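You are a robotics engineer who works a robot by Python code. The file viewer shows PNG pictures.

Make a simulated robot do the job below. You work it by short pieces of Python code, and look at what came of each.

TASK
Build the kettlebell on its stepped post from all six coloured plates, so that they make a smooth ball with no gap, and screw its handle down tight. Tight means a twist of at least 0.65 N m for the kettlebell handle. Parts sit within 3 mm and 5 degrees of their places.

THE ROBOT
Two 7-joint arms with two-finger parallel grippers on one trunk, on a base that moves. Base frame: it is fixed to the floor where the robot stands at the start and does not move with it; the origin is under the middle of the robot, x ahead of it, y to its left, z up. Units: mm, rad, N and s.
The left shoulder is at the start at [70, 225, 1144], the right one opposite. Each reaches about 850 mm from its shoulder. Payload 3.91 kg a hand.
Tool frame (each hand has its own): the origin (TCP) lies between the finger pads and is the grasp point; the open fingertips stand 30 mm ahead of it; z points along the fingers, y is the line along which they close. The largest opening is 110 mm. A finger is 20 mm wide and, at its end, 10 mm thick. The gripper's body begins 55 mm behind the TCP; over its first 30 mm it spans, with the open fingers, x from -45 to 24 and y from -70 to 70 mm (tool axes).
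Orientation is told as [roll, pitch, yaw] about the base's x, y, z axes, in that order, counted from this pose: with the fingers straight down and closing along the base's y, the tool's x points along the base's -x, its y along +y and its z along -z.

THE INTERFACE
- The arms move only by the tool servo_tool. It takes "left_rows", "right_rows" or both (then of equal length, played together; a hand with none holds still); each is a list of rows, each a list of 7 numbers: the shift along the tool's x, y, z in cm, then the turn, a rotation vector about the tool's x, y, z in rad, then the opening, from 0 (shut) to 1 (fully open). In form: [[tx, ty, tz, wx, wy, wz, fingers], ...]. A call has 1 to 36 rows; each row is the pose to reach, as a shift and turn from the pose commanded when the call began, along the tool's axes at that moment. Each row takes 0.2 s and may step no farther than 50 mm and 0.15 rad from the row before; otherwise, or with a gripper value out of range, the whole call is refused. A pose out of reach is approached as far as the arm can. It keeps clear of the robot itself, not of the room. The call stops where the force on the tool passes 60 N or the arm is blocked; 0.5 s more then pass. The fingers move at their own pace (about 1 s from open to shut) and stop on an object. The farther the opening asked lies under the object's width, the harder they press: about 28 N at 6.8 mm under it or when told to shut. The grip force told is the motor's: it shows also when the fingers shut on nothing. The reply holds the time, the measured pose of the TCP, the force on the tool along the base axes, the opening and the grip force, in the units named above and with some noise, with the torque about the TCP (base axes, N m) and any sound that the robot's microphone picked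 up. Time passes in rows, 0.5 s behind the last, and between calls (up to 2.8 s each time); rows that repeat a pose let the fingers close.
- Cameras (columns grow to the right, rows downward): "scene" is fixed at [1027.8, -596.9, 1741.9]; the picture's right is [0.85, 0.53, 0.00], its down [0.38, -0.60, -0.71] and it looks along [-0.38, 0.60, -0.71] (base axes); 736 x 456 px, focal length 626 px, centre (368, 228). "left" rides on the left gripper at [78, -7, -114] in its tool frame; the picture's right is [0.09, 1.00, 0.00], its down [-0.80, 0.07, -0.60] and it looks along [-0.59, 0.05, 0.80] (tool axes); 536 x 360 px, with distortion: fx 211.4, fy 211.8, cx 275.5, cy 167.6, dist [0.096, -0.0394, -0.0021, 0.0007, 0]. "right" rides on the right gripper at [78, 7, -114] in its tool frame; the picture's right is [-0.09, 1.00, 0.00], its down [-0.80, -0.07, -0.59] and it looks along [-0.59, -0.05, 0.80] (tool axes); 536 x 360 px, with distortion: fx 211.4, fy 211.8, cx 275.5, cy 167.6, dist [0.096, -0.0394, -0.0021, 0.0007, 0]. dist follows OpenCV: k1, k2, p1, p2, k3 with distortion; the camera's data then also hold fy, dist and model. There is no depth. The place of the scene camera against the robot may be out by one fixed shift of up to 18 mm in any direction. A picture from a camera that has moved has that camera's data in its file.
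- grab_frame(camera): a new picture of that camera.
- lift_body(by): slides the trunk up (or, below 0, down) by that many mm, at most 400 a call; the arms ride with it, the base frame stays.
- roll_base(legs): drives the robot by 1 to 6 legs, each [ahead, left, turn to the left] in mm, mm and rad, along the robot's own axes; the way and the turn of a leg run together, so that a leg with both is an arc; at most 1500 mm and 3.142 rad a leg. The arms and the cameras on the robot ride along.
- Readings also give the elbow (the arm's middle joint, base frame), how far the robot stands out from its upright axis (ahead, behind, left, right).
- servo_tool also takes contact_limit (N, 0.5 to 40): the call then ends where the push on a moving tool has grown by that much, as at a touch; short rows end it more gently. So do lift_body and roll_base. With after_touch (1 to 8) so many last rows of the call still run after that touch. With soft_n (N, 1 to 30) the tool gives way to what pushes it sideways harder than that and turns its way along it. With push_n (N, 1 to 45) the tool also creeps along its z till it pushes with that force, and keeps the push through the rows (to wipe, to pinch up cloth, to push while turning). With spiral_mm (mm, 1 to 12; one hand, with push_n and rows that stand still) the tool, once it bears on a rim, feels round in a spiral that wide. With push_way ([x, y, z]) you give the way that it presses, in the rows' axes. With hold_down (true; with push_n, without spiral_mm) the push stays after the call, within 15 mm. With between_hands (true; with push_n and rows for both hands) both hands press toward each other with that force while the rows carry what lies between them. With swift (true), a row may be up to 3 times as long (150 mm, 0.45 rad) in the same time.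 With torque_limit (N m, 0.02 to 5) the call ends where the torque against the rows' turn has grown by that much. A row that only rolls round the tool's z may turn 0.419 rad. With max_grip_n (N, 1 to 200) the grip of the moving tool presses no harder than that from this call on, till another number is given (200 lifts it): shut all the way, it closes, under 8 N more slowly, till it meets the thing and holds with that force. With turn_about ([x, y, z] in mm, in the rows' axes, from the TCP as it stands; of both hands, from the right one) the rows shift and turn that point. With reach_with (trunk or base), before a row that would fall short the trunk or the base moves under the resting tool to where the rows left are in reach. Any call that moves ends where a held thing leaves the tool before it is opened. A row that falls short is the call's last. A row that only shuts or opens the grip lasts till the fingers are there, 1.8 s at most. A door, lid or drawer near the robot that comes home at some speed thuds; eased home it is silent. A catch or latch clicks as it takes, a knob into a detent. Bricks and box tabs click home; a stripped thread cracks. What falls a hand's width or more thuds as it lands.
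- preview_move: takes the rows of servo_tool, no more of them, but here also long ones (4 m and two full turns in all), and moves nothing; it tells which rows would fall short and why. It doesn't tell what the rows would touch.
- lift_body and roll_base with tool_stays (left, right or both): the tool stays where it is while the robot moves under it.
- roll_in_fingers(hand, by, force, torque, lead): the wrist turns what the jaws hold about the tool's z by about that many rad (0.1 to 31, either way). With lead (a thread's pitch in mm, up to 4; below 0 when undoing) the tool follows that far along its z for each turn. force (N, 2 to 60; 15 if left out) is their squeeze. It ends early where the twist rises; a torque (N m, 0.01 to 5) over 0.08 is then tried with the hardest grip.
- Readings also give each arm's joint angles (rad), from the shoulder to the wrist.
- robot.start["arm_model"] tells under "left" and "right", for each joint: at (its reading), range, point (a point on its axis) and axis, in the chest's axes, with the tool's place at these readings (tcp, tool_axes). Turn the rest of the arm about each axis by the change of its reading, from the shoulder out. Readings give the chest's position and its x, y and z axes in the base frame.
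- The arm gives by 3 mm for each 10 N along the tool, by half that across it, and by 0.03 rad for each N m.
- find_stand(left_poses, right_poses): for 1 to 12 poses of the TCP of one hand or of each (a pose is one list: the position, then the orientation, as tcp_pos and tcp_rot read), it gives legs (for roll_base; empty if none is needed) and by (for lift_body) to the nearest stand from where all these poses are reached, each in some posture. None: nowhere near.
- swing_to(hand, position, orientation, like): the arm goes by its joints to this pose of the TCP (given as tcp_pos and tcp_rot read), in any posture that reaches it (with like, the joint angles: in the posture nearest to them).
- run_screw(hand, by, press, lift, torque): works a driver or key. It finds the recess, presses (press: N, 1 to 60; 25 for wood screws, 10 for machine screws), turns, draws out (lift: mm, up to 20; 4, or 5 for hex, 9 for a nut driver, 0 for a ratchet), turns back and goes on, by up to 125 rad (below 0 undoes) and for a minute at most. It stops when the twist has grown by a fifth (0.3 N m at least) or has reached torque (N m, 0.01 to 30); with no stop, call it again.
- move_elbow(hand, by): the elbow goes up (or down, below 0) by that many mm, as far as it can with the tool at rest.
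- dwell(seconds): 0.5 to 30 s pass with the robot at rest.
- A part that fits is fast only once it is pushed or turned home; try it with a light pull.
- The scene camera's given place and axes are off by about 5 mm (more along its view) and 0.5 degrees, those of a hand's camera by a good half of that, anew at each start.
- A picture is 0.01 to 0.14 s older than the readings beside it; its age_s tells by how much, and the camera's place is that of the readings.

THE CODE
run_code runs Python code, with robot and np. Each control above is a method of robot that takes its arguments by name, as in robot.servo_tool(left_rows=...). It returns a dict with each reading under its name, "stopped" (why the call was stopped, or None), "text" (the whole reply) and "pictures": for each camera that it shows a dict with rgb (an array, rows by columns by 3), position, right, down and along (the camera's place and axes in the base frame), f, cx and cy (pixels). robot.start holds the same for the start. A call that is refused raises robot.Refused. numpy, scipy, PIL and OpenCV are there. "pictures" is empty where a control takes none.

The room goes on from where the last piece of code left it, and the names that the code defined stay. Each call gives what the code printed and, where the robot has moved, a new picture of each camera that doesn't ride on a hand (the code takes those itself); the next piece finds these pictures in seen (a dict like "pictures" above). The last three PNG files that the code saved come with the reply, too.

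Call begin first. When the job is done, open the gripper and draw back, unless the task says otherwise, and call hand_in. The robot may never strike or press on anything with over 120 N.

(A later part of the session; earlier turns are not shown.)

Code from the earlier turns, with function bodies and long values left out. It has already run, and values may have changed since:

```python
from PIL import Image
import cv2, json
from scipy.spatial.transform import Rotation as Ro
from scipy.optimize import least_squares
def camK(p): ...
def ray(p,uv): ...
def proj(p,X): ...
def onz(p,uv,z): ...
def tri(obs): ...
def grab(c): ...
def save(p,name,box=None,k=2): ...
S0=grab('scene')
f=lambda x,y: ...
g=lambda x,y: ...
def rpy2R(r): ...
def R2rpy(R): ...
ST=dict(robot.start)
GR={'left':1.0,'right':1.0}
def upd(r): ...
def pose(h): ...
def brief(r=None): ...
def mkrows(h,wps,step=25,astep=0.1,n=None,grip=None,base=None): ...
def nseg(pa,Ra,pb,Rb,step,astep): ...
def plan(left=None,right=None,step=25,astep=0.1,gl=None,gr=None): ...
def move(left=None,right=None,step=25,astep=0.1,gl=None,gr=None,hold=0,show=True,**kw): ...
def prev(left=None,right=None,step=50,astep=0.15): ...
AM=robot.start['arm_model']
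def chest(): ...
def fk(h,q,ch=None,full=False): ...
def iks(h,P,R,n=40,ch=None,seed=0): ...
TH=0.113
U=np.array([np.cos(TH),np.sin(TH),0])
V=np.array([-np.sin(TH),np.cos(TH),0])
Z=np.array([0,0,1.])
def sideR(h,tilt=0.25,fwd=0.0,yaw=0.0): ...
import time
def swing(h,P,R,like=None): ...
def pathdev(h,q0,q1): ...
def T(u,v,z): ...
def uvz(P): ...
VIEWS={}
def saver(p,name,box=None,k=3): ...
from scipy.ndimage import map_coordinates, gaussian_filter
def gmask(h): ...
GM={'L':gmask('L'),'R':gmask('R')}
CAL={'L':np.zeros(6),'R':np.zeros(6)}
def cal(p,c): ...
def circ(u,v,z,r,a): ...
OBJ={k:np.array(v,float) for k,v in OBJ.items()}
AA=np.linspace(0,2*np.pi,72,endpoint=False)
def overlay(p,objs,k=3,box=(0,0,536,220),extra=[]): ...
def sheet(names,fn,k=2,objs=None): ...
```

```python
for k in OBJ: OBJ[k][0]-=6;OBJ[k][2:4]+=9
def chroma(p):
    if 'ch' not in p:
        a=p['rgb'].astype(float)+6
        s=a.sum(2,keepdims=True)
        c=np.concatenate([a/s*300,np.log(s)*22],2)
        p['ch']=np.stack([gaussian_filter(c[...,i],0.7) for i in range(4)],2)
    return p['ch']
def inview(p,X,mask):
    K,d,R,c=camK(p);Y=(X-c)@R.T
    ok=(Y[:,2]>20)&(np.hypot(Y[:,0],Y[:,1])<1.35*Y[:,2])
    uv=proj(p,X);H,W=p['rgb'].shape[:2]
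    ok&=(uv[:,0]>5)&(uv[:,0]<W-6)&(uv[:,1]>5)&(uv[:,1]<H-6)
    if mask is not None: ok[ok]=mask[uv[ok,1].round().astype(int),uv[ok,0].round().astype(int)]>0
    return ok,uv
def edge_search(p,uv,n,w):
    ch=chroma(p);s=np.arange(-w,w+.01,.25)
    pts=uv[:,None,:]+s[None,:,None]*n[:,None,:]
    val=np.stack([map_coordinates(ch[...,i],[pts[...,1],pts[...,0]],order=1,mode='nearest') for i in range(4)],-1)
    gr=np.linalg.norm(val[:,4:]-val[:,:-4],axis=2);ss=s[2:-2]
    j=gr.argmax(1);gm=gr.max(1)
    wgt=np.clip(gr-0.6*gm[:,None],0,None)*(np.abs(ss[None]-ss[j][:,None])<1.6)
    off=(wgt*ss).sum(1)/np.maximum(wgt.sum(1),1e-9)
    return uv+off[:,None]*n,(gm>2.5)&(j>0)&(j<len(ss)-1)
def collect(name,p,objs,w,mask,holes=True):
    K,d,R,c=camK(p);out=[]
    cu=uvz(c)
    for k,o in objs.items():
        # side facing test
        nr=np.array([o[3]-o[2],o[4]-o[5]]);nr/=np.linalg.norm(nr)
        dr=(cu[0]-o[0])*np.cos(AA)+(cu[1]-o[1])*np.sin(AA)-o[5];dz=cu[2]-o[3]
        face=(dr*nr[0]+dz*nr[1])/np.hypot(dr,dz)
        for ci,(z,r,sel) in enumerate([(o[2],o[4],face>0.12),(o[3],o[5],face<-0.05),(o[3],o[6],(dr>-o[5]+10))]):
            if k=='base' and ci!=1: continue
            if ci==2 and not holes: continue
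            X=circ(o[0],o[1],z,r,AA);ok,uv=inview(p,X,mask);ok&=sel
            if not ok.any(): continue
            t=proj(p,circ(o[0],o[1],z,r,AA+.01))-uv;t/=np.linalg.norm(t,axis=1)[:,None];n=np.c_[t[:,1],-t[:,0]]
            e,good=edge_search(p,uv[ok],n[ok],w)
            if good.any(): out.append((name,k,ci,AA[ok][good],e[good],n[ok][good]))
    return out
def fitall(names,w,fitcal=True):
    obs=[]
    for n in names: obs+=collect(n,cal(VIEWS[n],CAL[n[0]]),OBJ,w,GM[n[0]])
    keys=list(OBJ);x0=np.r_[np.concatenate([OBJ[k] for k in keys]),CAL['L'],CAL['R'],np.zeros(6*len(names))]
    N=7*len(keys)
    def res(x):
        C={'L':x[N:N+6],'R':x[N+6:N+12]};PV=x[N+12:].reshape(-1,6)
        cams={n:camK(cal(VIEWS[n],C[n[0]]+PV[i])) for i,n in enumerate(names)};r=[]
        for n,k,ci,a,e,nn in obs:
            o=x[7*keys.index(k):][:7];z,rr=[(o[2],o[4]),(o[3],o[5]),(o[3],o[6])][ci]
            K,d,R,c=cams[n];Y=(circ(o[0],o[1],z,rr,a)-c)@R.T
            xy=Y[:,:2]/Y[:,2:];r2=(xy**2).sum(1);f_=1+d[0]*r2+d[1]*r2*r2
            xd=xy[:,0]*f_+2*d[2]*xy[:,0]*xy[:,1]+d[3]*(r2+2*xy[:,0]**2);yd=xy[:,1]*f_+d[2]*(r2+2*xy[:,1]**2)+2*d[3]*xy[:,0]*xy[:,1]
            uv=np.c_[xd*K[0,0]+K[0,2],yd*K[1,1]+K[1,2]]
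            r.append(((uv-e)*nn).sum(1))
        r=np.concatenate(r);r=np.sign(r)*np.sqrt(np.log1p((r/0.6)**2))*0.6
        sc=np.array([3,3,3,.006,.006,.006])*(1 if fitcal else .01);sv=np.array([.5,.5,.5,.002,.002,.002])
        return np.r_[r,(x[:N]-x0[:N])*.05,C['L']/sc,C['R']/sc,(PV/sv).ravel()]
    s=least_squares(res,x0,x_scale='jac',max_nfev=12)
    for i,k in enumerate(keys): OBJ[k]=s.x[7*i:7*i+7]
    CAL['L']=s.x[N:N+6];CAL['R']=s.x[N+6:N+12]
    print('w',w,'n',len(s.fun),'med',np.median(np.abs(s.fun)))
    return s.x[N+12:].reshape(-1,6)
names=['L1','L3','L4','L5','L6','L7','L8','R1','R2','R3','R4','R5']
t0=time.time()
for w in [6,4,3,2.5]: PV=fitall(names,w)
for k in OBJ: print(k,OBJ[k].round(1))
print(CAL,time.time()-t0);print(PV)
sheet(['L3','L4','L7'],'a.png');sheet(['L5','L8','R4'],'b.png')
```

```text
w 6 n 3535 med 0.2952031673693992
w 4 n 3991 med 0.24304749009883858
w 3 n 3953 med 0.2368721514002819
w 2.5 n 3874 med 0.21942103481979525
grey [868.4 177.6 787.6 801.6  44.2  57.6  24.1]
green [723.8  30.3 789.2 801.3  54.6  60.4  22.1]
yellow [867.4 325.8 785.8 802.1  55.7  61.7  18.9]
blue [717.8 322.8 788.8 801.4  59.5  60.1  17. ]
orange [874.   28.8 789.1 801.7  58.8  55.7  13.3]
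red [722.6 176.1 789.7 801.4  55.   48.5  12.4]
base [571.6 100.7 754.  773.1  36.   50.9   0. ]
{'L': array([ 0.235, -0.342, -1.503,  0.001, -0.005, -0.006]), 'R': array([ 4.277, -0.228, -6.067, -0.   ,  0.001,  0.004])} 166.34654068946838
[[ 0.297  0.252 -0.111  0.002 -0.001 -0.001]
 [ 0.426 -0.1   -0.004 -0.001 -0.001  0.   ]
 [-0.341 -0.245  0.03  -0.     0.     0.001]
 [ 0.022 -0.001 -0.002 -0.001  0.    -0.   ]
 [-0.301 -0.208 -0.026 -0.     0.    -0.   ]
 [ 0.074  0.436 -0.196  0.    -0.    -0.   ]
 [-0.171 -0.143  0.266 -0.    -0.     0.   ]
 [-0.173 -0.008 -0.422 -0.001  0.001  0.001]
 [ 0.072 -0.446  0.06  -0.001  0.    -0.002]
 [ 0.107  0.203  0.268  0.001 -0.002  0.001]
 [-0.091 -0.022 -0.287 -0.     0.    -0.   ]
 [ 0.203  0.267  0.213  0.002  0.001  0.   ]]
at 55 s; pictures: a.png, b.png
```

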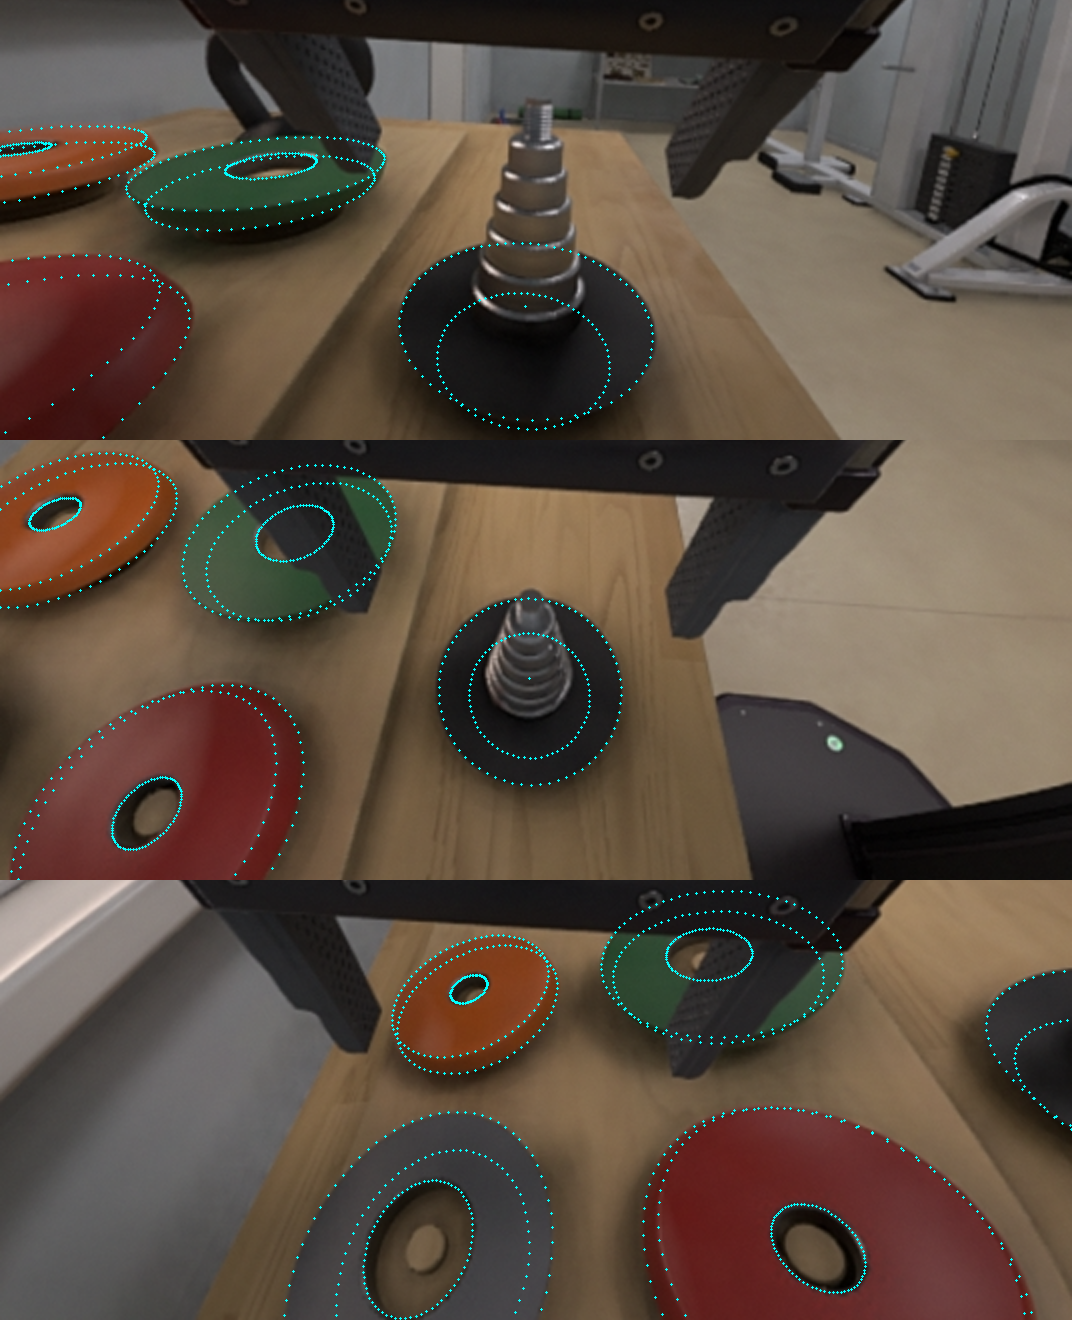

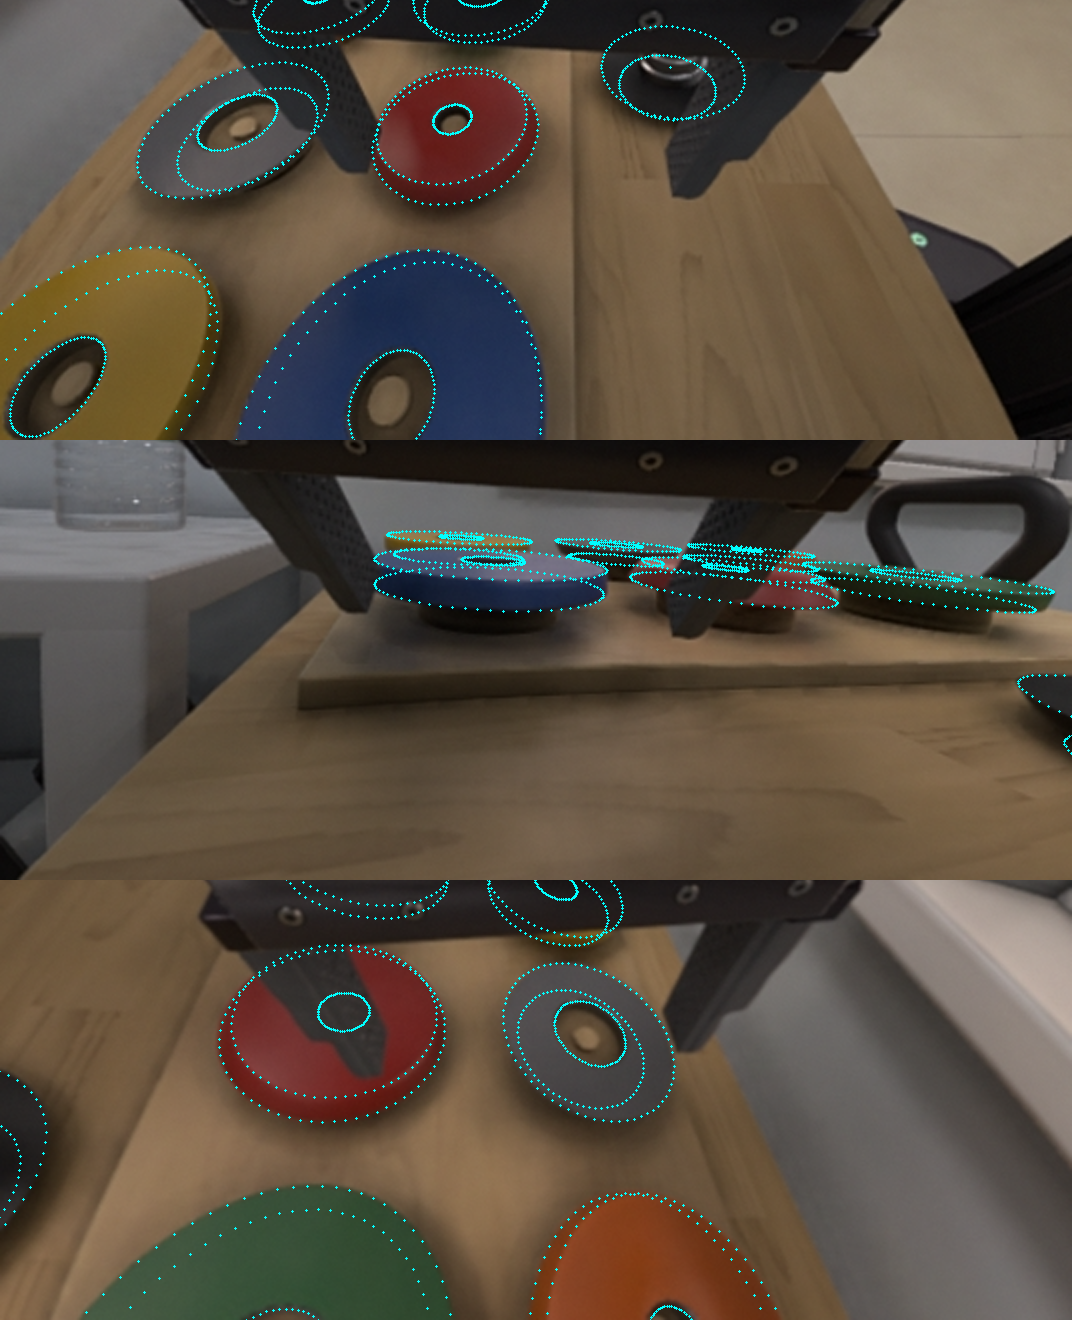

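```python
POST=OBJ['base'][:2].copy()
TILT=0.25;GAP=66
def holdpose(h,cu,cv,ztip,dv,tilt=TILT,yaw=0):
    # inner lower corner of the fingers at lateral distance dv from the centre, at height ztip
    s=1 if h=='left' else -1
    R=sideR(h,tilt,0,yaw)
    Vy=Ro.from_rotvec([0,0,yaw]).apply(V)
    return T(cu,cv,ztip)+s*dv*Vy-R@np.array([-10,0,30.]),R
def ik1(h,P,R,q0,ch=None):
    rg=np.array(AM[h]['range']);mid=rg.mean(1);hw=(rg[:,1]-rg[:,0])/2
    def res(q):
        p,r=fk(h,q,ch)
        return np.r_[(p-P),200*Ro.from_matrix(R.T@r).as_rotvec(),2*((q-mid)/hw)**3,0.5*(q-q0)]
    s=least_squares(res,np.clip(q0,rg[:,0]+.01,rg[:,1]-.01),bounds=(rg[:,0],rg[:,1]),max_nfev=40)
    return s.x,np.linalg.norm(s.fun[:6]),(hw-np.abs(s.x-mid)).min()
c,C=chest();print(uvz(c),ST['robot x, y, heading'])
qn=np.array([1.69,0.43,-1.9,1.5,-1.02,0.04,1.45])
for bv,pls in [(160,['grey','green','red']),(300,['yellow','blue']),(60,['orange'])]:
    ch=(T(uvz(c)[0]+28,bv,1070),C)
    for nm in pls+['post','posthi']:
        cu,cv=OBJ[nm][:2] if nm in OBJ else POST
        z={'post':775,'posthi':885}.get(nm,786)
        for h in ['left','right']:
            P,R=holdpose(h,cu,cv,z,52)
            q,e,m=ik1(h,P,R,qn,ch);print(bv,nm,h,q.round(2),round(e,1),round(m,2),uvz(fk(h,q,ch,True)[2][3]).round())
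```

```text
[ 171.926  162.55  1143.1  ] [147.8, 179.2, 0.12]
160 grey left [ 1.75  0.   -2.36  0.62 -0.95  0.92  0.87] 0.1 0.2 [ 563.  371. 1110.]
160 grey right [ 1.75 -0.07 -2.4   0.59 -0.9   0.95  0.97] 0.1 0.17 [ 563.  -30. 1108.]
160 green left [ 1.81  0.1  -1.94  1.32 -1.04  0.39  1.3 ] 0.0 0.42 [ 559.  397. 1133.]
160 green right [ 1.88  0.77 -2.02  1.6  -1.14  0.38  0.86] 0.0 0.33 [ 487. -262. 1131.]
160 red left [ 1.85  0.51 -1.98  1.57 -1.07  0.36  1.11] 0.0 0.39 [ 527.  516. 1136.]
160 red right [ 1.84  0.43 -1.97  1.54 -1.06  0.36  1.17] 0.0 0.41 [ 540. -174. 1137.]
160 post left [ 1.83  0.49 -1.89  2.07 -1.04  0.11  1.58] 0.0 0.43 [ 531.  509. 1135.]
160 post right [ 1.83  0.92 -1.91  2.21 -1.13  0.12  1.3 ] 0.0 0.3 [ 460. -292. 1114.]
160 posthi left [ 2.14  0.51 -1.83  2.1  -1.06  0.42  1.69] 0.0 0.4 [ 496.  515. 1212.]
160 posthi right [ 2.21  0.91 -1.92  2.25 -1.19  0.45  1.4 ] 0.0 0.27 [ 432. -291. 1183.]
300 yellow left [ 1.75  0.02 -2.34  0.63 -0.98  0.9   0.84] 0.1 0.22 [ 563.  517. 1111.]
300 yellow right [ 1.75 -0.09 -2.4   0.59 -0.89  0.95  0.99] 0.1 0.16 [ 563.  114. 1108.]
300 blue left [ 1.85  0.54 -1.98  1.6  -1.08  0.35  1.1 ] 0.0 0.39 [ 523.  663. 1136.]
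300 blue right [ 1.84  0.43 -1.96  1.56 -1.06  0.35  1.19] 0.0 0.41 [ 540.  -32. 1137.]
300 post left [ 1.81  0.02 -1.84  1.72 -1.02  0.16  1.74] 0.0 0.42 [ 559.  512. 1135.]
300 post right [ 1.79  1.36 -1.85  2.16 -1.31  0.17  0.82] 0.0 0.16 [ 350. -215. 1082.]
300 posthi left [ 2.11  0.05 -1.78  1.76 -1.02  0.44  1.84] 0.0 0.45 [ 526.  521. 1220.]
300 posthi right [ 2.38  1.3  -2.1   2.18 -1.47  0.47  0.89] 0.0 0.0 [ 343. -210. 1133.]
60 orange left [ 1.74 -0.13 -2.5   0.54 -0.77  1.03  1.09] 0.1 0.06 [ 560.  235. 1104.]
60 orange right [ 1.75  0.01 -2.39  0.6  -0.94  0.95  0.86] 0.1 0.17 [ 565. -155. 1109.]
60 post left [ 1.83  0.85 -1.91  2.2  -1.11  0.11  1.34] 0.0 0.32 [ 472.  497. 1119.]
60 post right [ 1.83  0.55 -1.9   2.1  -1.05  0.1   1.56] 0.0 0.41 [ 525. -307. 1132.]
60 posthi left [ 2.2   0.85 -1.91  2.23 -1.17  0.45  1.45] 0.0 0.28 [ 441.  497. 1189.]
60 posthi right [ 2.15  0.57 -1.85  2.14 -1.08  0.42  1.66] 0.0 0.38 [ 490. -312. 1209.]
at 55 s; pictures: none, as the robot has not moved
```

```python
g66=GAP/110
r=move(left=holdpose('left',740,172,990,70),right=holdpose('right',740,172,990,70),gl=g66,gr=g66)
r=upd(robot.lift_body(by=-72));brief(r)
r=upd(robot.roll_base(legs=[[28,8,0]]));print(r['text'])
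print(uvz(ST['chest position']))
for c in ['left','right']: saver(grab(c),c+'.png',(0,0,536,220),2)
```

```text
t 57.3 stopped None
  left [707.1, 340.6, 1015.0] [-0.002, -0.258, -1.463] F [0.4, -0.4, 0.2] T [0.01, 0.02, 0.01] gap 65.8 0.1
  right [725.6, 164.3, 1021.0] [-0.002, -0.248, 1.684] F [0.6, 0.2, 0.3] T [0.01, 0.02, -0.02] gap 66.0 0.0
t 58.7 stopped None
  left [705.8, 340.0, 944.4] [0.004, -0.256, -1.465] F [1.1, 0.5, 0.1] T [-0.01, 0.01, 0.01] gap 65.8 0.2
  right [725.4, 165.5, 948.6] [-0.004, -0.248, 1.684] F [-1.0, -0.5, 1.0] T [0.02, -0.03, 0.03] gap 66.0 0.0
time: 60.2
left_tcp_pos: [732.2, 351.9, 942.8]
left_tcp_rot: [0.002, -0.256, -1.465]
left_force: [-0.4, 0.3, 0.0]
left_wrist_torque: [-0.02, 0.01, -0.02]
left_finger_gap: 65.8
left_gripper_force: 0.1
left_joint angles: [2.105, 0.401, -2.026, 1.342, -1.218, 0.681, 0.986]
left_elbow: [450.3, 548.0, 1206.5]
right_tcp_pos: [752.1, 176.5, 947.9]
right_tcp_rot: [-0.002, -0.248, 1.684]
right_force: [-0.5, -0.8, 1.0]
right_wrist_torque: [0.0, -0.03, -0.04]
right_finger_gap: 66.0
right_gripper_force: 0.1
right_joint angles: [2.121, 0.368, -2.033, 1.339, -1.204, 0.688, 1.033]
right_elbow: [529.5, -87.6, 1213.9]
trunk travel left (down, up): [-567.0, 373.0]
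robot x, y, heading: [170.3, 188.4, 0.118]
stands out: [630.0, 265.0, 406.0, 396.0]
chest position: [179.9, 192.5, 1070.7]
chest axes: [[0.9932, 0.1166, -0.0053], [-0.1166, 0.9932, -0.0002], [0.0053, 0.0008, 1.0]]
[ 200.459  170.987 1070.7  ]
at 60 s; pictures: scene, left.png, right.png
```

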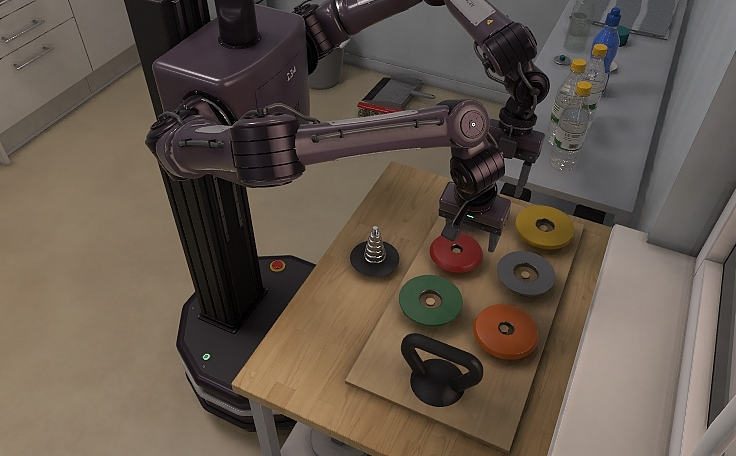

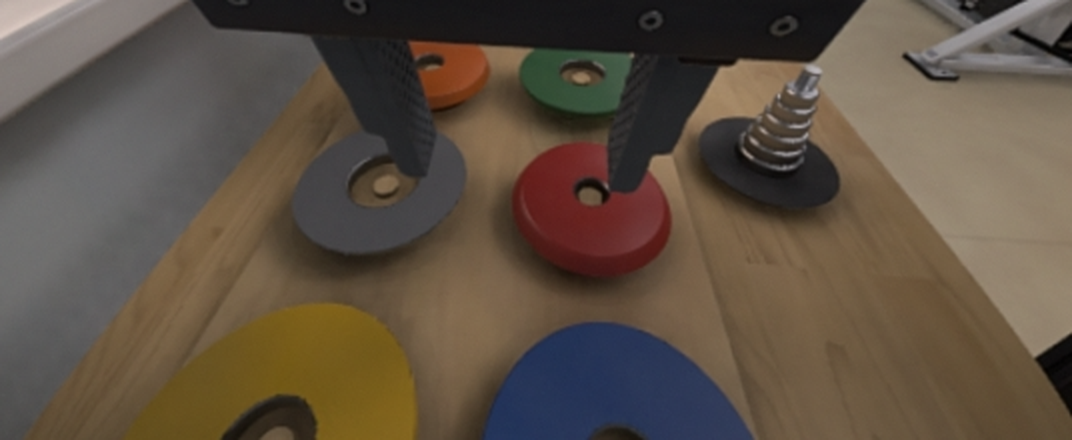

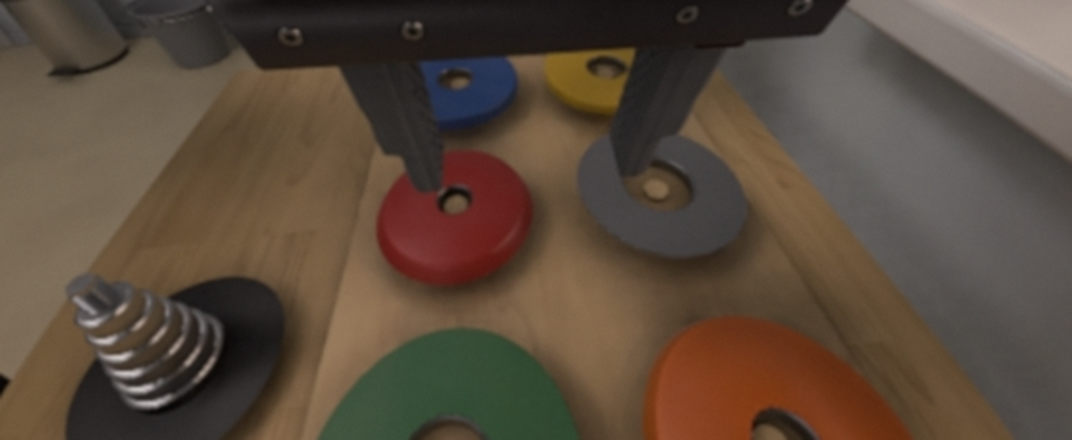

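```python
def err(h,tg):
    p,R=pose(h);return np.array(tg[0])-p,Ro.from_matrix(tg[1]@R.T).as_rotvec()
def goto(left=None,right=None,tol=0.7,it=3,show=True,**kw):
    r=move(left=left,right=right,hold=1,show=False,**kw)
    last=lambda w:None if w is None else (w[-1] if isinstance(w,list) else w)
    TG={h:last(w) for h,w in [('left',left),('right',right)] if w is not None}
    for i in range(it):
        if r['stopped']: break
        E={h:err(h,t) for h,t in TG.items()}
        if all(np.linalg.norm(e[0])<tol and np.linalg.norm(e[1])<0.005 for e in E.values()): break
        if any(np.linalg.norm(e[0])>15 for e in E.values()): print('FAR OFF');break
        r=move(**TG,hold=1,show=False)
    if show:
        print('stopped',r['stopped'],{h:[uvz(e).round(k) for e,k in zip(err(h,t),(1,3))] for h,t in TG.items()})
        for h in TG: print('  ',h,'F',uvz(r[h+'_force']).round(1),'q',r[h+'_joint angles'])
    return r
def drows(h,D,n=1,grip=None):
    R=pose(h)[1];gq=GR[h] if grip is None else grip
    return [[float(x) for x in R.T@np.array(D,float)*(j/n)/10]+[0,0,0,gq] for j in range(1,n+1)]
def corner(h,x=-10):
    p,R=pose(h);return uvz(p+R@np.array([x,0,30.]))
o=OBJ['blue'];o2=OBJ['green']
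r=goto(left=holdpose('left',o[0],o[1],816,-19),right=holdpose('right',o2[0],o2[1],816,-19))
for h in ['left','right']:
    r=upd(robot.servo_tool(**{h+'_rows':drows(h,[0,0,-16],16)},contact_limit=3))
    print(h,r['stopped'],corner(h,10),r[h+'_force'],r[h+'_wrist_torque'])
    r=upd(robot.servo_tool(**{h+'_rows':drows(h,[0,0,20],2)}))
```

```text
stopped None {'left': [array([0.6, 0.1, 0.5]), array([-0.005, -0.003, -0.006])], 'right': [array([0.2, 1.2, 0.6]), array([ 0.005, -0.001, -0.001])]}
   left F [ 0.2  0.2 -0.8] q [1.983, 0.665, -2.065, 1.656, -1.093, 0.433, 1.03]
   right F [-0.8  0.4 -0.6] q [1.99, 0.634, -2.079, 1.641, -1.07, 0.442, 1.054]
left stopped in row 12 (left hand): the force on the tool changed by as much as was asked; the commanded pose now lies on the row's line, as far along as the tool got [718.896 322.196 801.57 ] [0.1, 0.4, -0.3] [0.0, 0.0, 0.0]
right stopped in row 11 (right hand): the force on the tool changed by as much as was asked; the commanded pose now lies on the row's line, as far along as the tool got [723.464  29.297 802.07 ] [0.0, 0.5, -0.4] [-0.01, 0.0, -0.04]
at 72 s; pictures: scene
```

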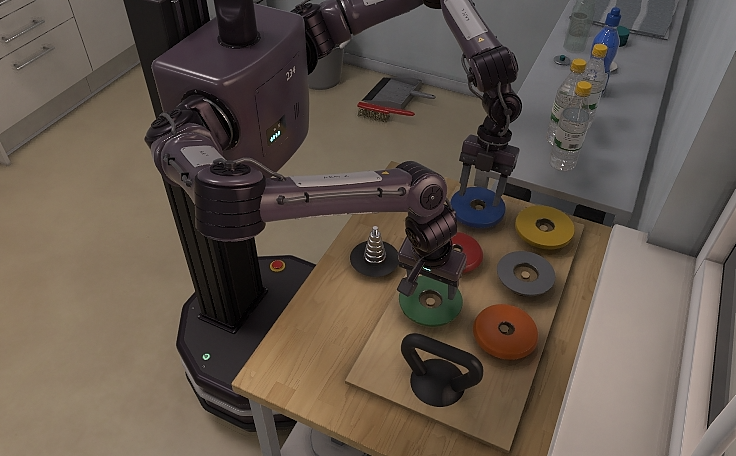

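```python
def both(cu,cv,z,dv,**k): return {h:holdpose(h,cu,cv,z,dv,**k) for h in ['left','right']}
def path2(*W): return {h:[w[h] for w in W] for h in ['left','right']}
def look(tag=None,objs=None,extra=[],k=3,box=(110,40,440,220)):
    ims=[]
    for c in ['left','right']:
        p=grab(c)
        if tag: VIEWS[c[0].upper()+tag]=p
        ims.append(overlay(cal(p,CAL[c[0].upper()]),objs or {},k,box,extra))
    Image.fromarray(np.vstack(ims)).save('look.png')
r=upd(robot.servo_tool(left_rows=drows('left',[0,0,30],2),right_rows=drows('right',[0,0,30],2)))
o=OBJ['grey']
prev(**both(o[0],o[1],792.5,45))
r=goto(**both(o[0],o[1],850,56))
r=goto(**both(o[0],o[1],812,56))
look(objs={'g':o})
```

```text
every row is in reach
stopped None {'left': [array([2. , 1.3, 2.2]), array([-0.001, -0.001,  0.006])], 'right': [array([ 2. , -1.1,  0.3]), array([ 0.002, -0.001, -0.002])]}
   left F [-0.8 -0.1 -0.2] q [1.855, -0.021, -2.334, 0.606, -1.103, 0.977, 0.789]
   right F [-0.6  0.5 -0.3] q [1.854, -0.04, -2.323, 0.599, -1.108, 0.97, 0.812]
stopped None {'left': [array([ 1. ,  0.4, -0.5]), array([-0.001, -0.003,  0.008])], 'right': [array([0.2, 0.5, 0.1]), array([ 0.002, -0.003, -0.003])]}
   left F [ 0.  -0.8  0.5] q [1.784, -0.016, -2.307, 0.592, -1.07, 0.918, 0.792]
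   right F [ 1.1  0.7 -0.4] q [1.778, -0.042, -2.313, 0.572, -1.068, 0.923, 0.815]
at 80 s; pictures: scene, look.png
```

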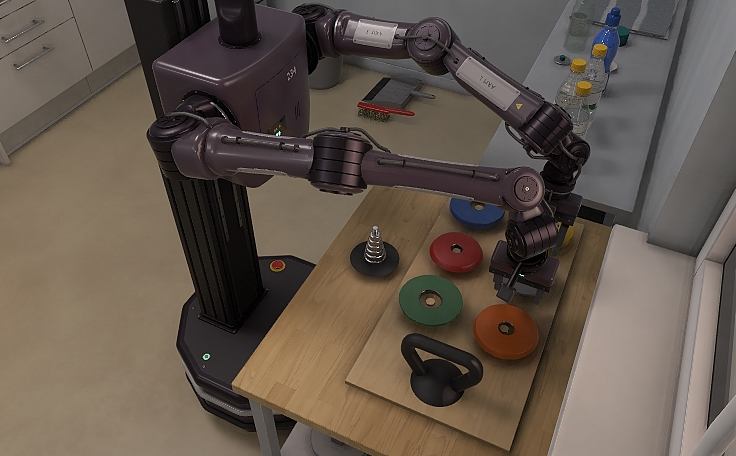

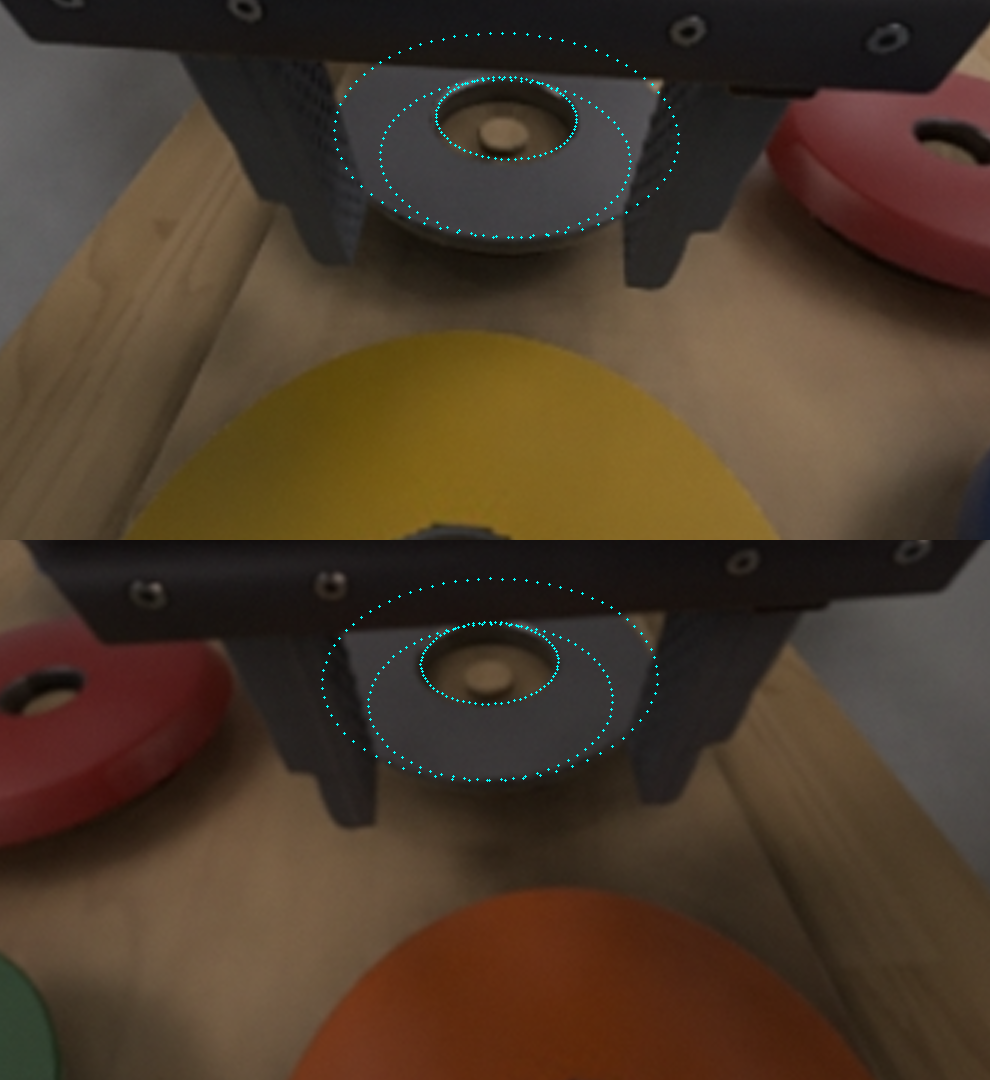

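```python
def state(r=None):
    r=r or ST
    a,b=corner('left'),corner('right')
    print('t',r['time'],'stop:',r['stopped'],'| mid',((a+b)/2).round(1),'diff',(a-b).round(1))
    for h in ['left','right']:
        print('  ',h,'F',uvz(r[h+'_force']).round(1),'T',uvz(r[h+'_wrist_torque']).round(2),'rot',uvz(err(h,([0,0,0],sideR(h,TILT)))[1]).round(3),'gap',r[h+'_finger_gap'],r[h+'_gripper_force'])
    for l in r['text'].split('\n'):
        if not any(l.startswith(x) for x in ['time','left_','right_','trunk travel','robot x','stands out','chest ']): print('   >',l)
def d2(D,n=1,hold=0,DL=None,**kw):
    L=drows('left',T(*(D if DL is None else DL)),n);Rr=drows('right',T(*D),n)
    r=upd(robot.servo_tool(left_rows=L+[L[-1]]*hold,right_rows=Rr+[Rr[-1]]*hold,**kw));return r
r=move(**both(o[0],o[1],792.5,55),step=4,contact_limit=5,show=False);state()
r=goto(**both(o[0],o[1],792.5,48));state()
r=d2([0,0,0],8,push_n=20,between_hands=True);state()
look(objs={'g':o})
```

```text
t 82.0 stop: None | mid [867.8 177.8 791. ] diff [ -0.6 111.7   1. ]
   left F [ 0.6 -0.7 -0.2] T [ 0.04 -0.01  0.01] rot [ 0.    -0.002 -0.002] gap 65.8 0.1
   right F [ 0.5  0.7 -0.4] T [-0.02 -0.01  0.02] rot [0.    0.001 0.004] gap 66.0 0.0
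   > left joints allow a turn about the tool's z of: [4.189, -2.443]
   > right joints allow a turn about the tool's z of: [2.269, -4.189]
stopped None {'left': [array([ 1.5, -1.5, -0.3]), array([ 0.003, -0.007, -0.002])], 'right': [array([-0.2,  1.2, -0.4]), array([ 0.006,  0.   , -0.003])]}
   left F [ 0.1 -0.3 -0.5] q [1.744, -0.03, -2.295, 0.569, -1.058, 0.894, 0.803]
   right F [-0.1  0.2  0.6] q [1.737, -0.063, -2.314, 0.541, -1.044, 0.904, 0.827]
t 84.5 stop: None | mid [867.6 177.6 792.8] diff [-1.8 98.8  0.1]
   left F [ 0.1 -0.3 -0.5] T [ 0.02 -0.03  0.02] rot [ 0.003 -0.007 -0.002] gap 65.8 0.1
   right F [-0.1  0.2  0.6] T [0.   0.01 0.03] rot [ 0.006  0.    -0.003] gap 66.0 0.1
   > left joints allow a turn about the tool's z of: [4.189, -2.443]
   > right joints allow a turn about the tool's z of: [2.269, -4.189]
t 86.2 stop: None | mid [869.8 178.2 792.3] diff [ 0.1 84.1  1.2]
   left F [ 0.  19.5 -1.1] T [ 0.36  0.05 -0.03] rot [-0.02  -0.005 -0.015] gap 67.2 4.1
   right F [ -2.2 -20.5   0. ] T [-0.32 -0.07  0.17] rot [0.023 0.003 0.005] gap 67.5 6.5
   > left joints allow a turn about the tool's z of: [4.189, -2.269]
   > right joints allow a turn about the tool's z of: [2.269, -4.189]
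at 86 s; pictures: scene, look.png
```

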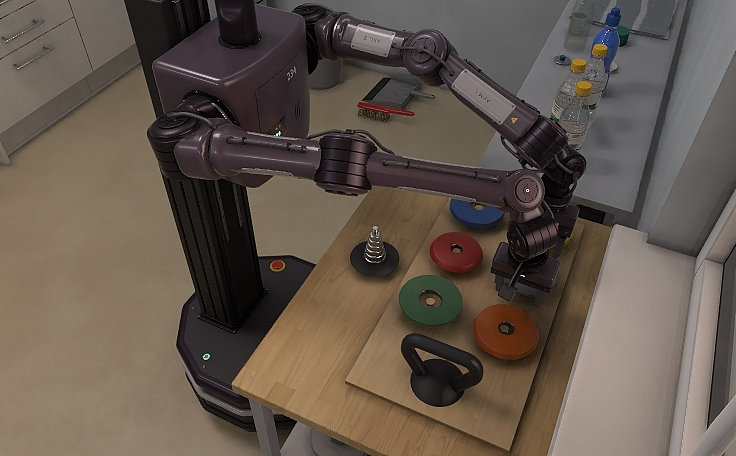

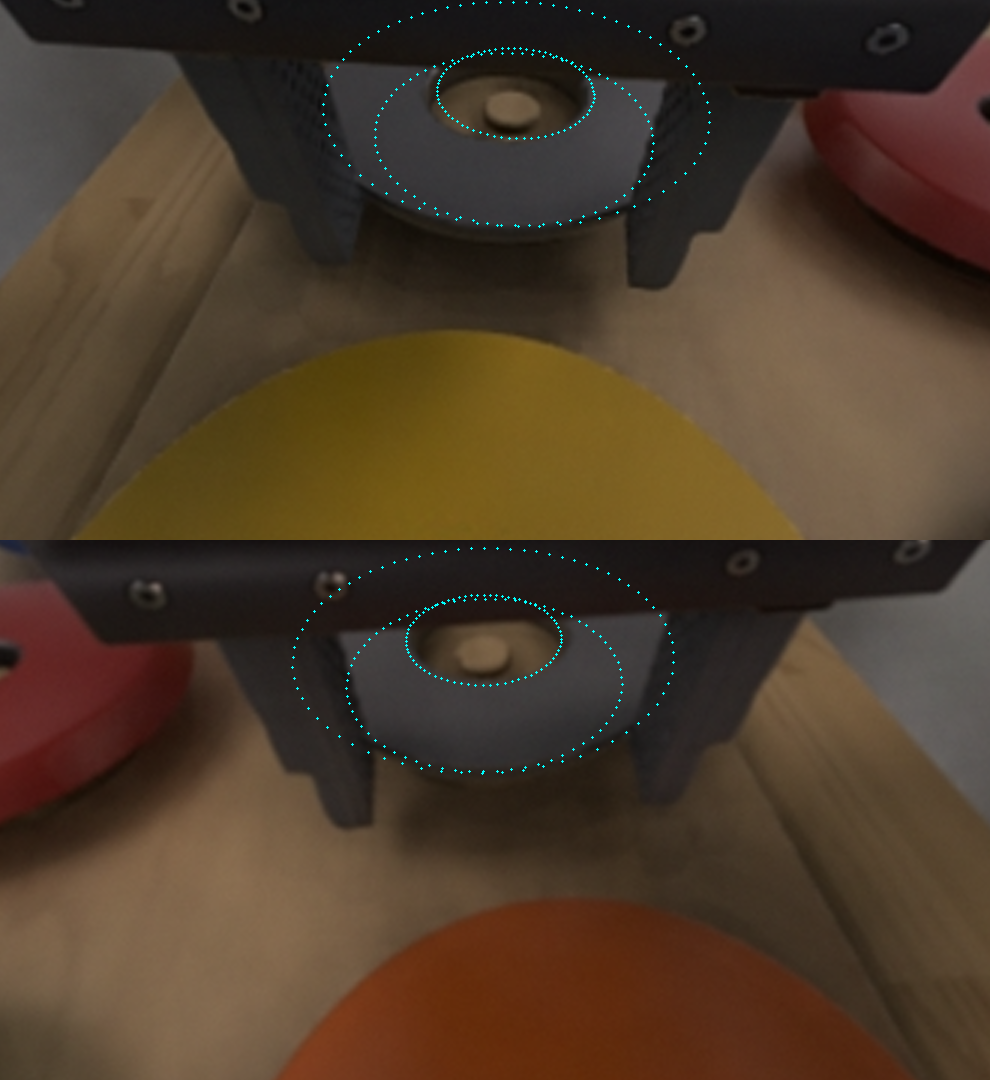

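```python
SQ=dict(push_n=20,between_hands=True)
def heldobj(nm,ztop_above):
    a,b=corner('left'),corner('right');m=(a+b)/2
    o=OBJ[nm].copy();o[0],o[1]=m[:2];o[3]=m[2]+ztop_above;o[2]=o[3]-12;return o
r=d2([0,0,15],5,hold=4,**SQ);state()
look(objs={'g':heldobj('grey',9.3)})
```

```text
t 88.2 stop: None | mid [869.6 177.6 805.9] diff [-0.7 83.5  1.9]
   left F [ 2.2 19.9 -3.3] T [ 0.42 -0.01  0.03] rot [-0.022 -0.006 -0.016] gap 67.3 4.1
   right F [ -1.6 -20.   -3. ] T [-0.38 -0.02  0.16] rot [0.025 0.001 0.004] gap 67.5 6.0
   > left joints allow a turn about the tool's z of: [4.189, -2.269]
   > right joints allow a turn about the tool's z of: [2.269, -4.189]
at 88 s; pictures: scene, look.png
```

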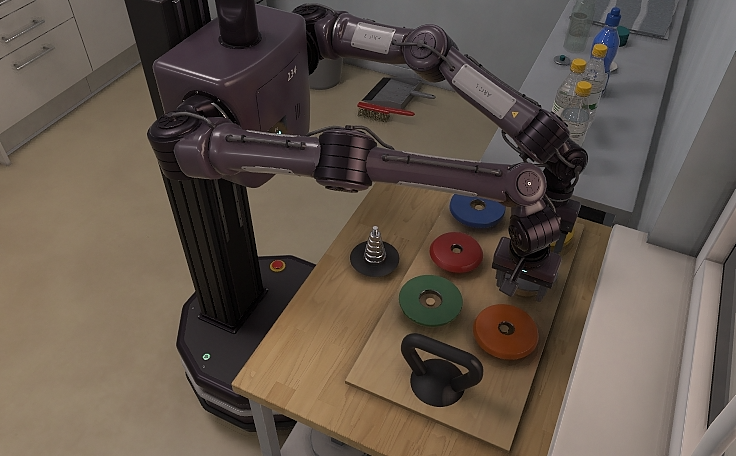

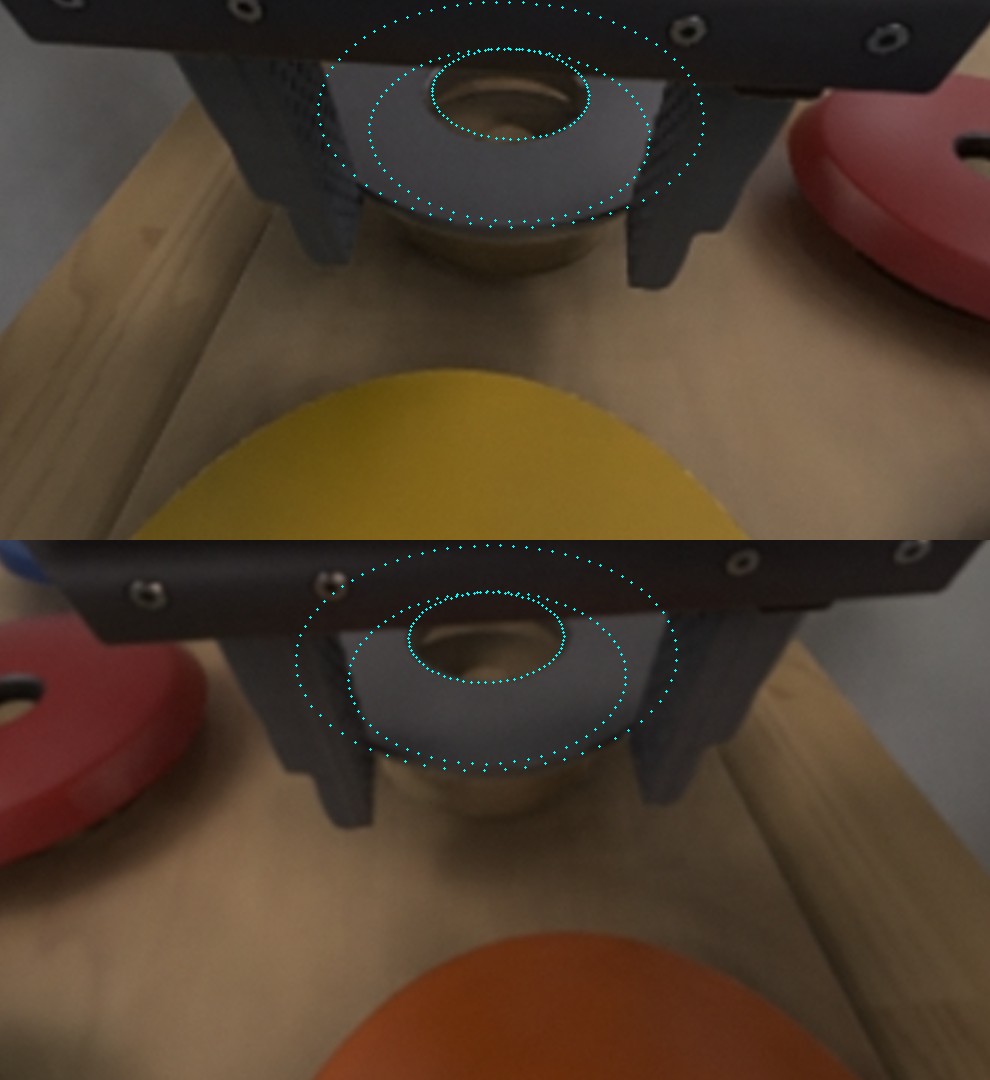

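```python
def mid(): return (corner('left')+corner('right'))/2
def carry(tg,step=12,hold=2,**kw):
    D=np.array(tg,float)-mid();n=max(1,int(np.ceil(np.linalg.norm(D)/step)))
    return d2(D,n,hold=hold,**{**SQ,**kw})
m=mid()
r=carry([m[0]-20,m[1],885]);state()
if not r['stopped']:
    r=carry([POST[0],POST[1],885]);state()
look(objs={'g':heldobj('grey',9.3),'b':OBJ['base']},extra=[(POST[0],POST[1],773+12*i,22.5-2.5*(i-1)) for i in range(1,7)],box=(110,0,440,220))
```

```text
t 90.3 stop: None | mid [848.8 178.6 883.6] diff [-0.9 83.6  0. ]
   left F [ 0.9 19.1 -4.1] T [ 0.4  -0.06  0.05] rot [-0.021 -0.006 -0.016] gap 67.3 4.9
   right F [ -0.1 -19.3  -2.5] T [-0.4   0.01  0.17] rot [ 0.024 -0.003  0.005] gap 67.5 6.6
   > left joints allow a turn about the tool's z of: [4.363, -2.443]
   > right joints allow a turn about the tool's z of: [2.443, -4.363]
t 95.7 stop: None | mid [568.6 100.8 884. ] diff [ 0.4 84.9  4.1]
   left F [ 2.3 20.  -2.9] T [0.43 0.01 0.27] rot [-0.026 -0.012 -0.017] gap 67.4 5.0
   right F [ -2.5 -21.4  -3.4] T [-0.41 -0.02  0.05] rot [ 0.023 -0.005  0.003] gap 67.4 6.6
   > left joints allow a turn about the tool's z of: [4.887, -1.222]
   > right joints allow a turn about the tool's z of: [1.571, -4.363]
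at 96 s; pictures: scene, look.png
```

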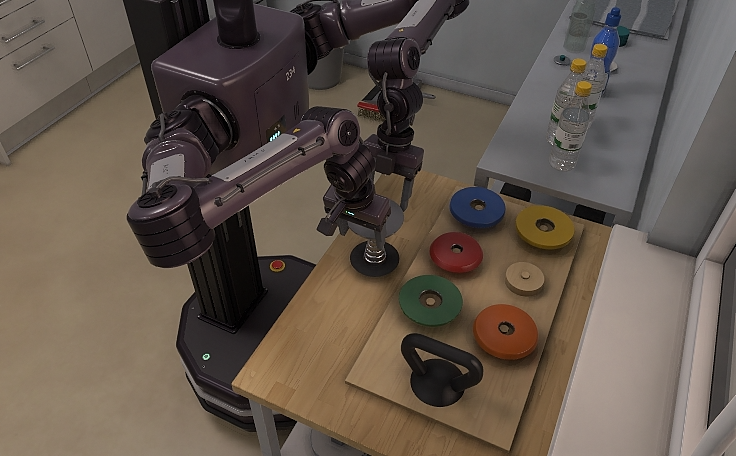

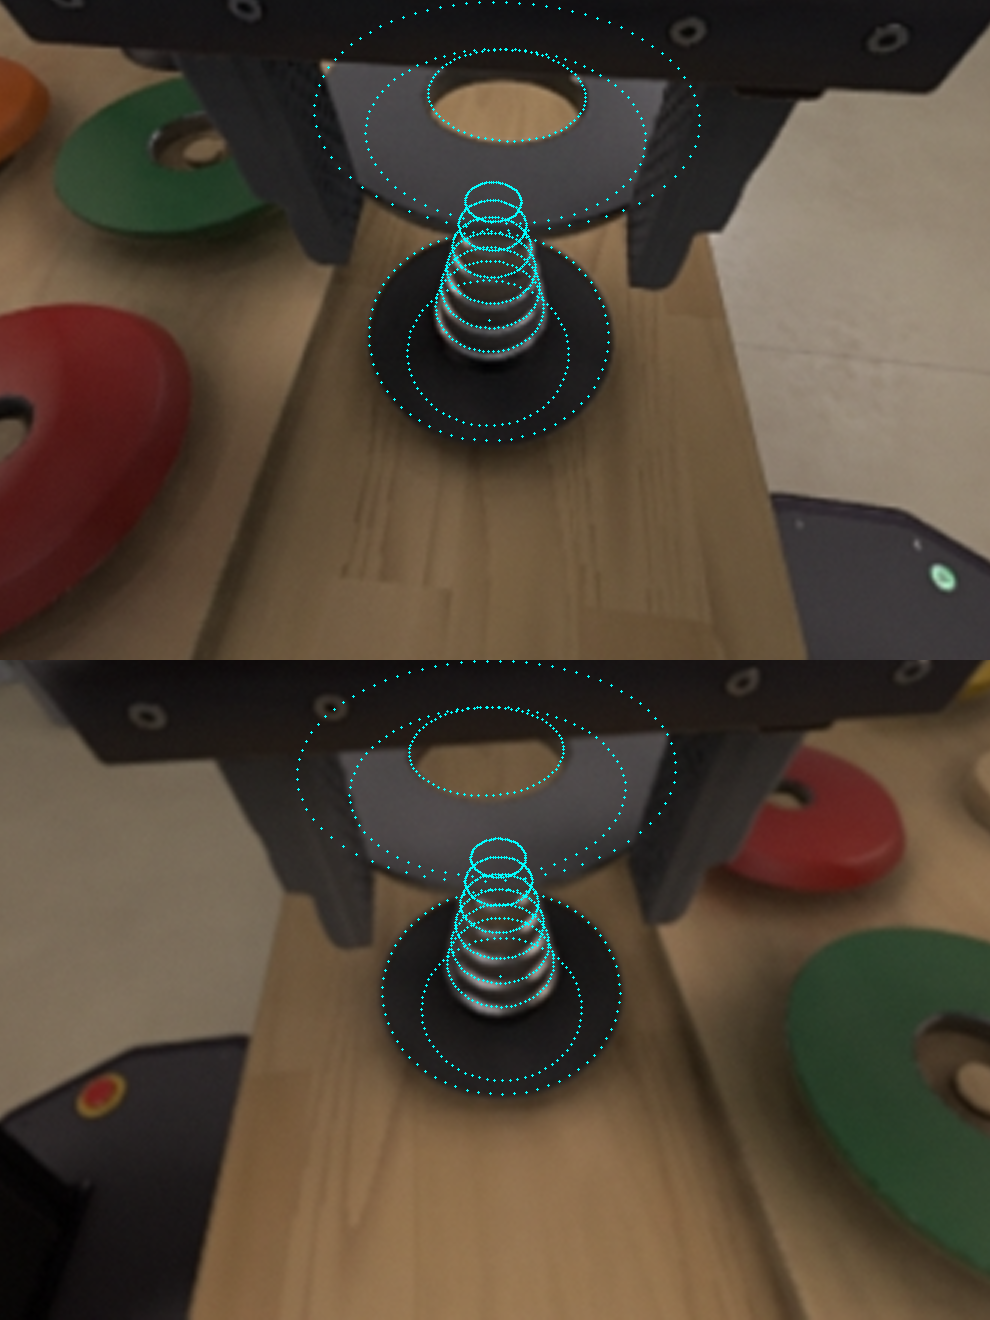

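```python
REF=np.array([0.1,1.2])
def adj(tg,step=8,hold=2,**kw):
    a,b=corner('left'),corner('right');D=np.array(tg,float)-(a+b)/2
    e=np.array([REF[0]-(a-b)[0],0,REF[1]-(a-b)[2]])/2
    n=max(1,int(np.ceil(np.linalg.norm(D)/step)))
    return d2(D-e,n,hold=hold,DL=D+e,**{**SQ,**kw})
r=adj([POST[0],POST[1],870]);state()
r=adj([POST[0],POST[1],820]);state()
r=adj([POST[0],POST[1],793]);state()
look(objs={'g':heldobj('grey',9.3)},extra=[(POST[0],POST[1],773+12*i,22.5-2.5*(i-1)) for i in range(2,5)],k=4,box=(150,80,400,220))
```

```text
t 96.7 stop: None | mid [570.9 101.3 869.8] diff [-1.1 83.6 -0.4]
   left F [ 2.7 21.3 -3.1] T [0.43 0.01 0.29] rot [-0.026 -0.01  -0.018] gap 67.5 5.1
   right F [ -3.5 -21.1  -2.5] T [-0.39  0.    0.08] rot [ 0.025 -0.007  0.   ] gap 67.4 6.4
   > left joints allow a turn about the tool's z of: [4.887, -1.396]
   > right joints allow a turn about the tool's z of: [1.571, -4.363]
t 98.7 stop: None | mid [573.   99.7 819.9] diff [-0.1 84.1  1.7]
   left F [ 1.9 19.1 -3.4] T [ 0.41 -0.07  0.19] rot [-0.029 -0.011 -0.016] gap 67.5 5.5
   right F [ -1.9 -18.5  -2.9] T [-0.36  0.01 -0.02] rot [ 0.024 -0.004  0.006] gap 67.4 6.4
   > left joints allow a turn about the tool's z of: [4.887, -1.396]
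   > right joints allow a turn about the tool's z of: [1.571, -4.363]
t 100.1 stop: None | mid [569.7 101.3 793.4] diff [-0.3 84.2  1.3]
   left F [ 0.8 20.1 -3.2] T [0.41 0.   0.13] rot [-0.029 -0.011 -0.014] gap 67.7 5.4
   right F [ -0.1 -20.5  -3.6] T [-0.4  -0.01 -0.04] rot [ 0.024 -0.004  0.006] gap 67.5 6.5
   > left joints allow a turn about the tool's z of: [4.887, -1.396]
   > right joints allow a turn about the tool's z of: [1.745, -4.363]
at 100 s; pictures: scene, look.png
```

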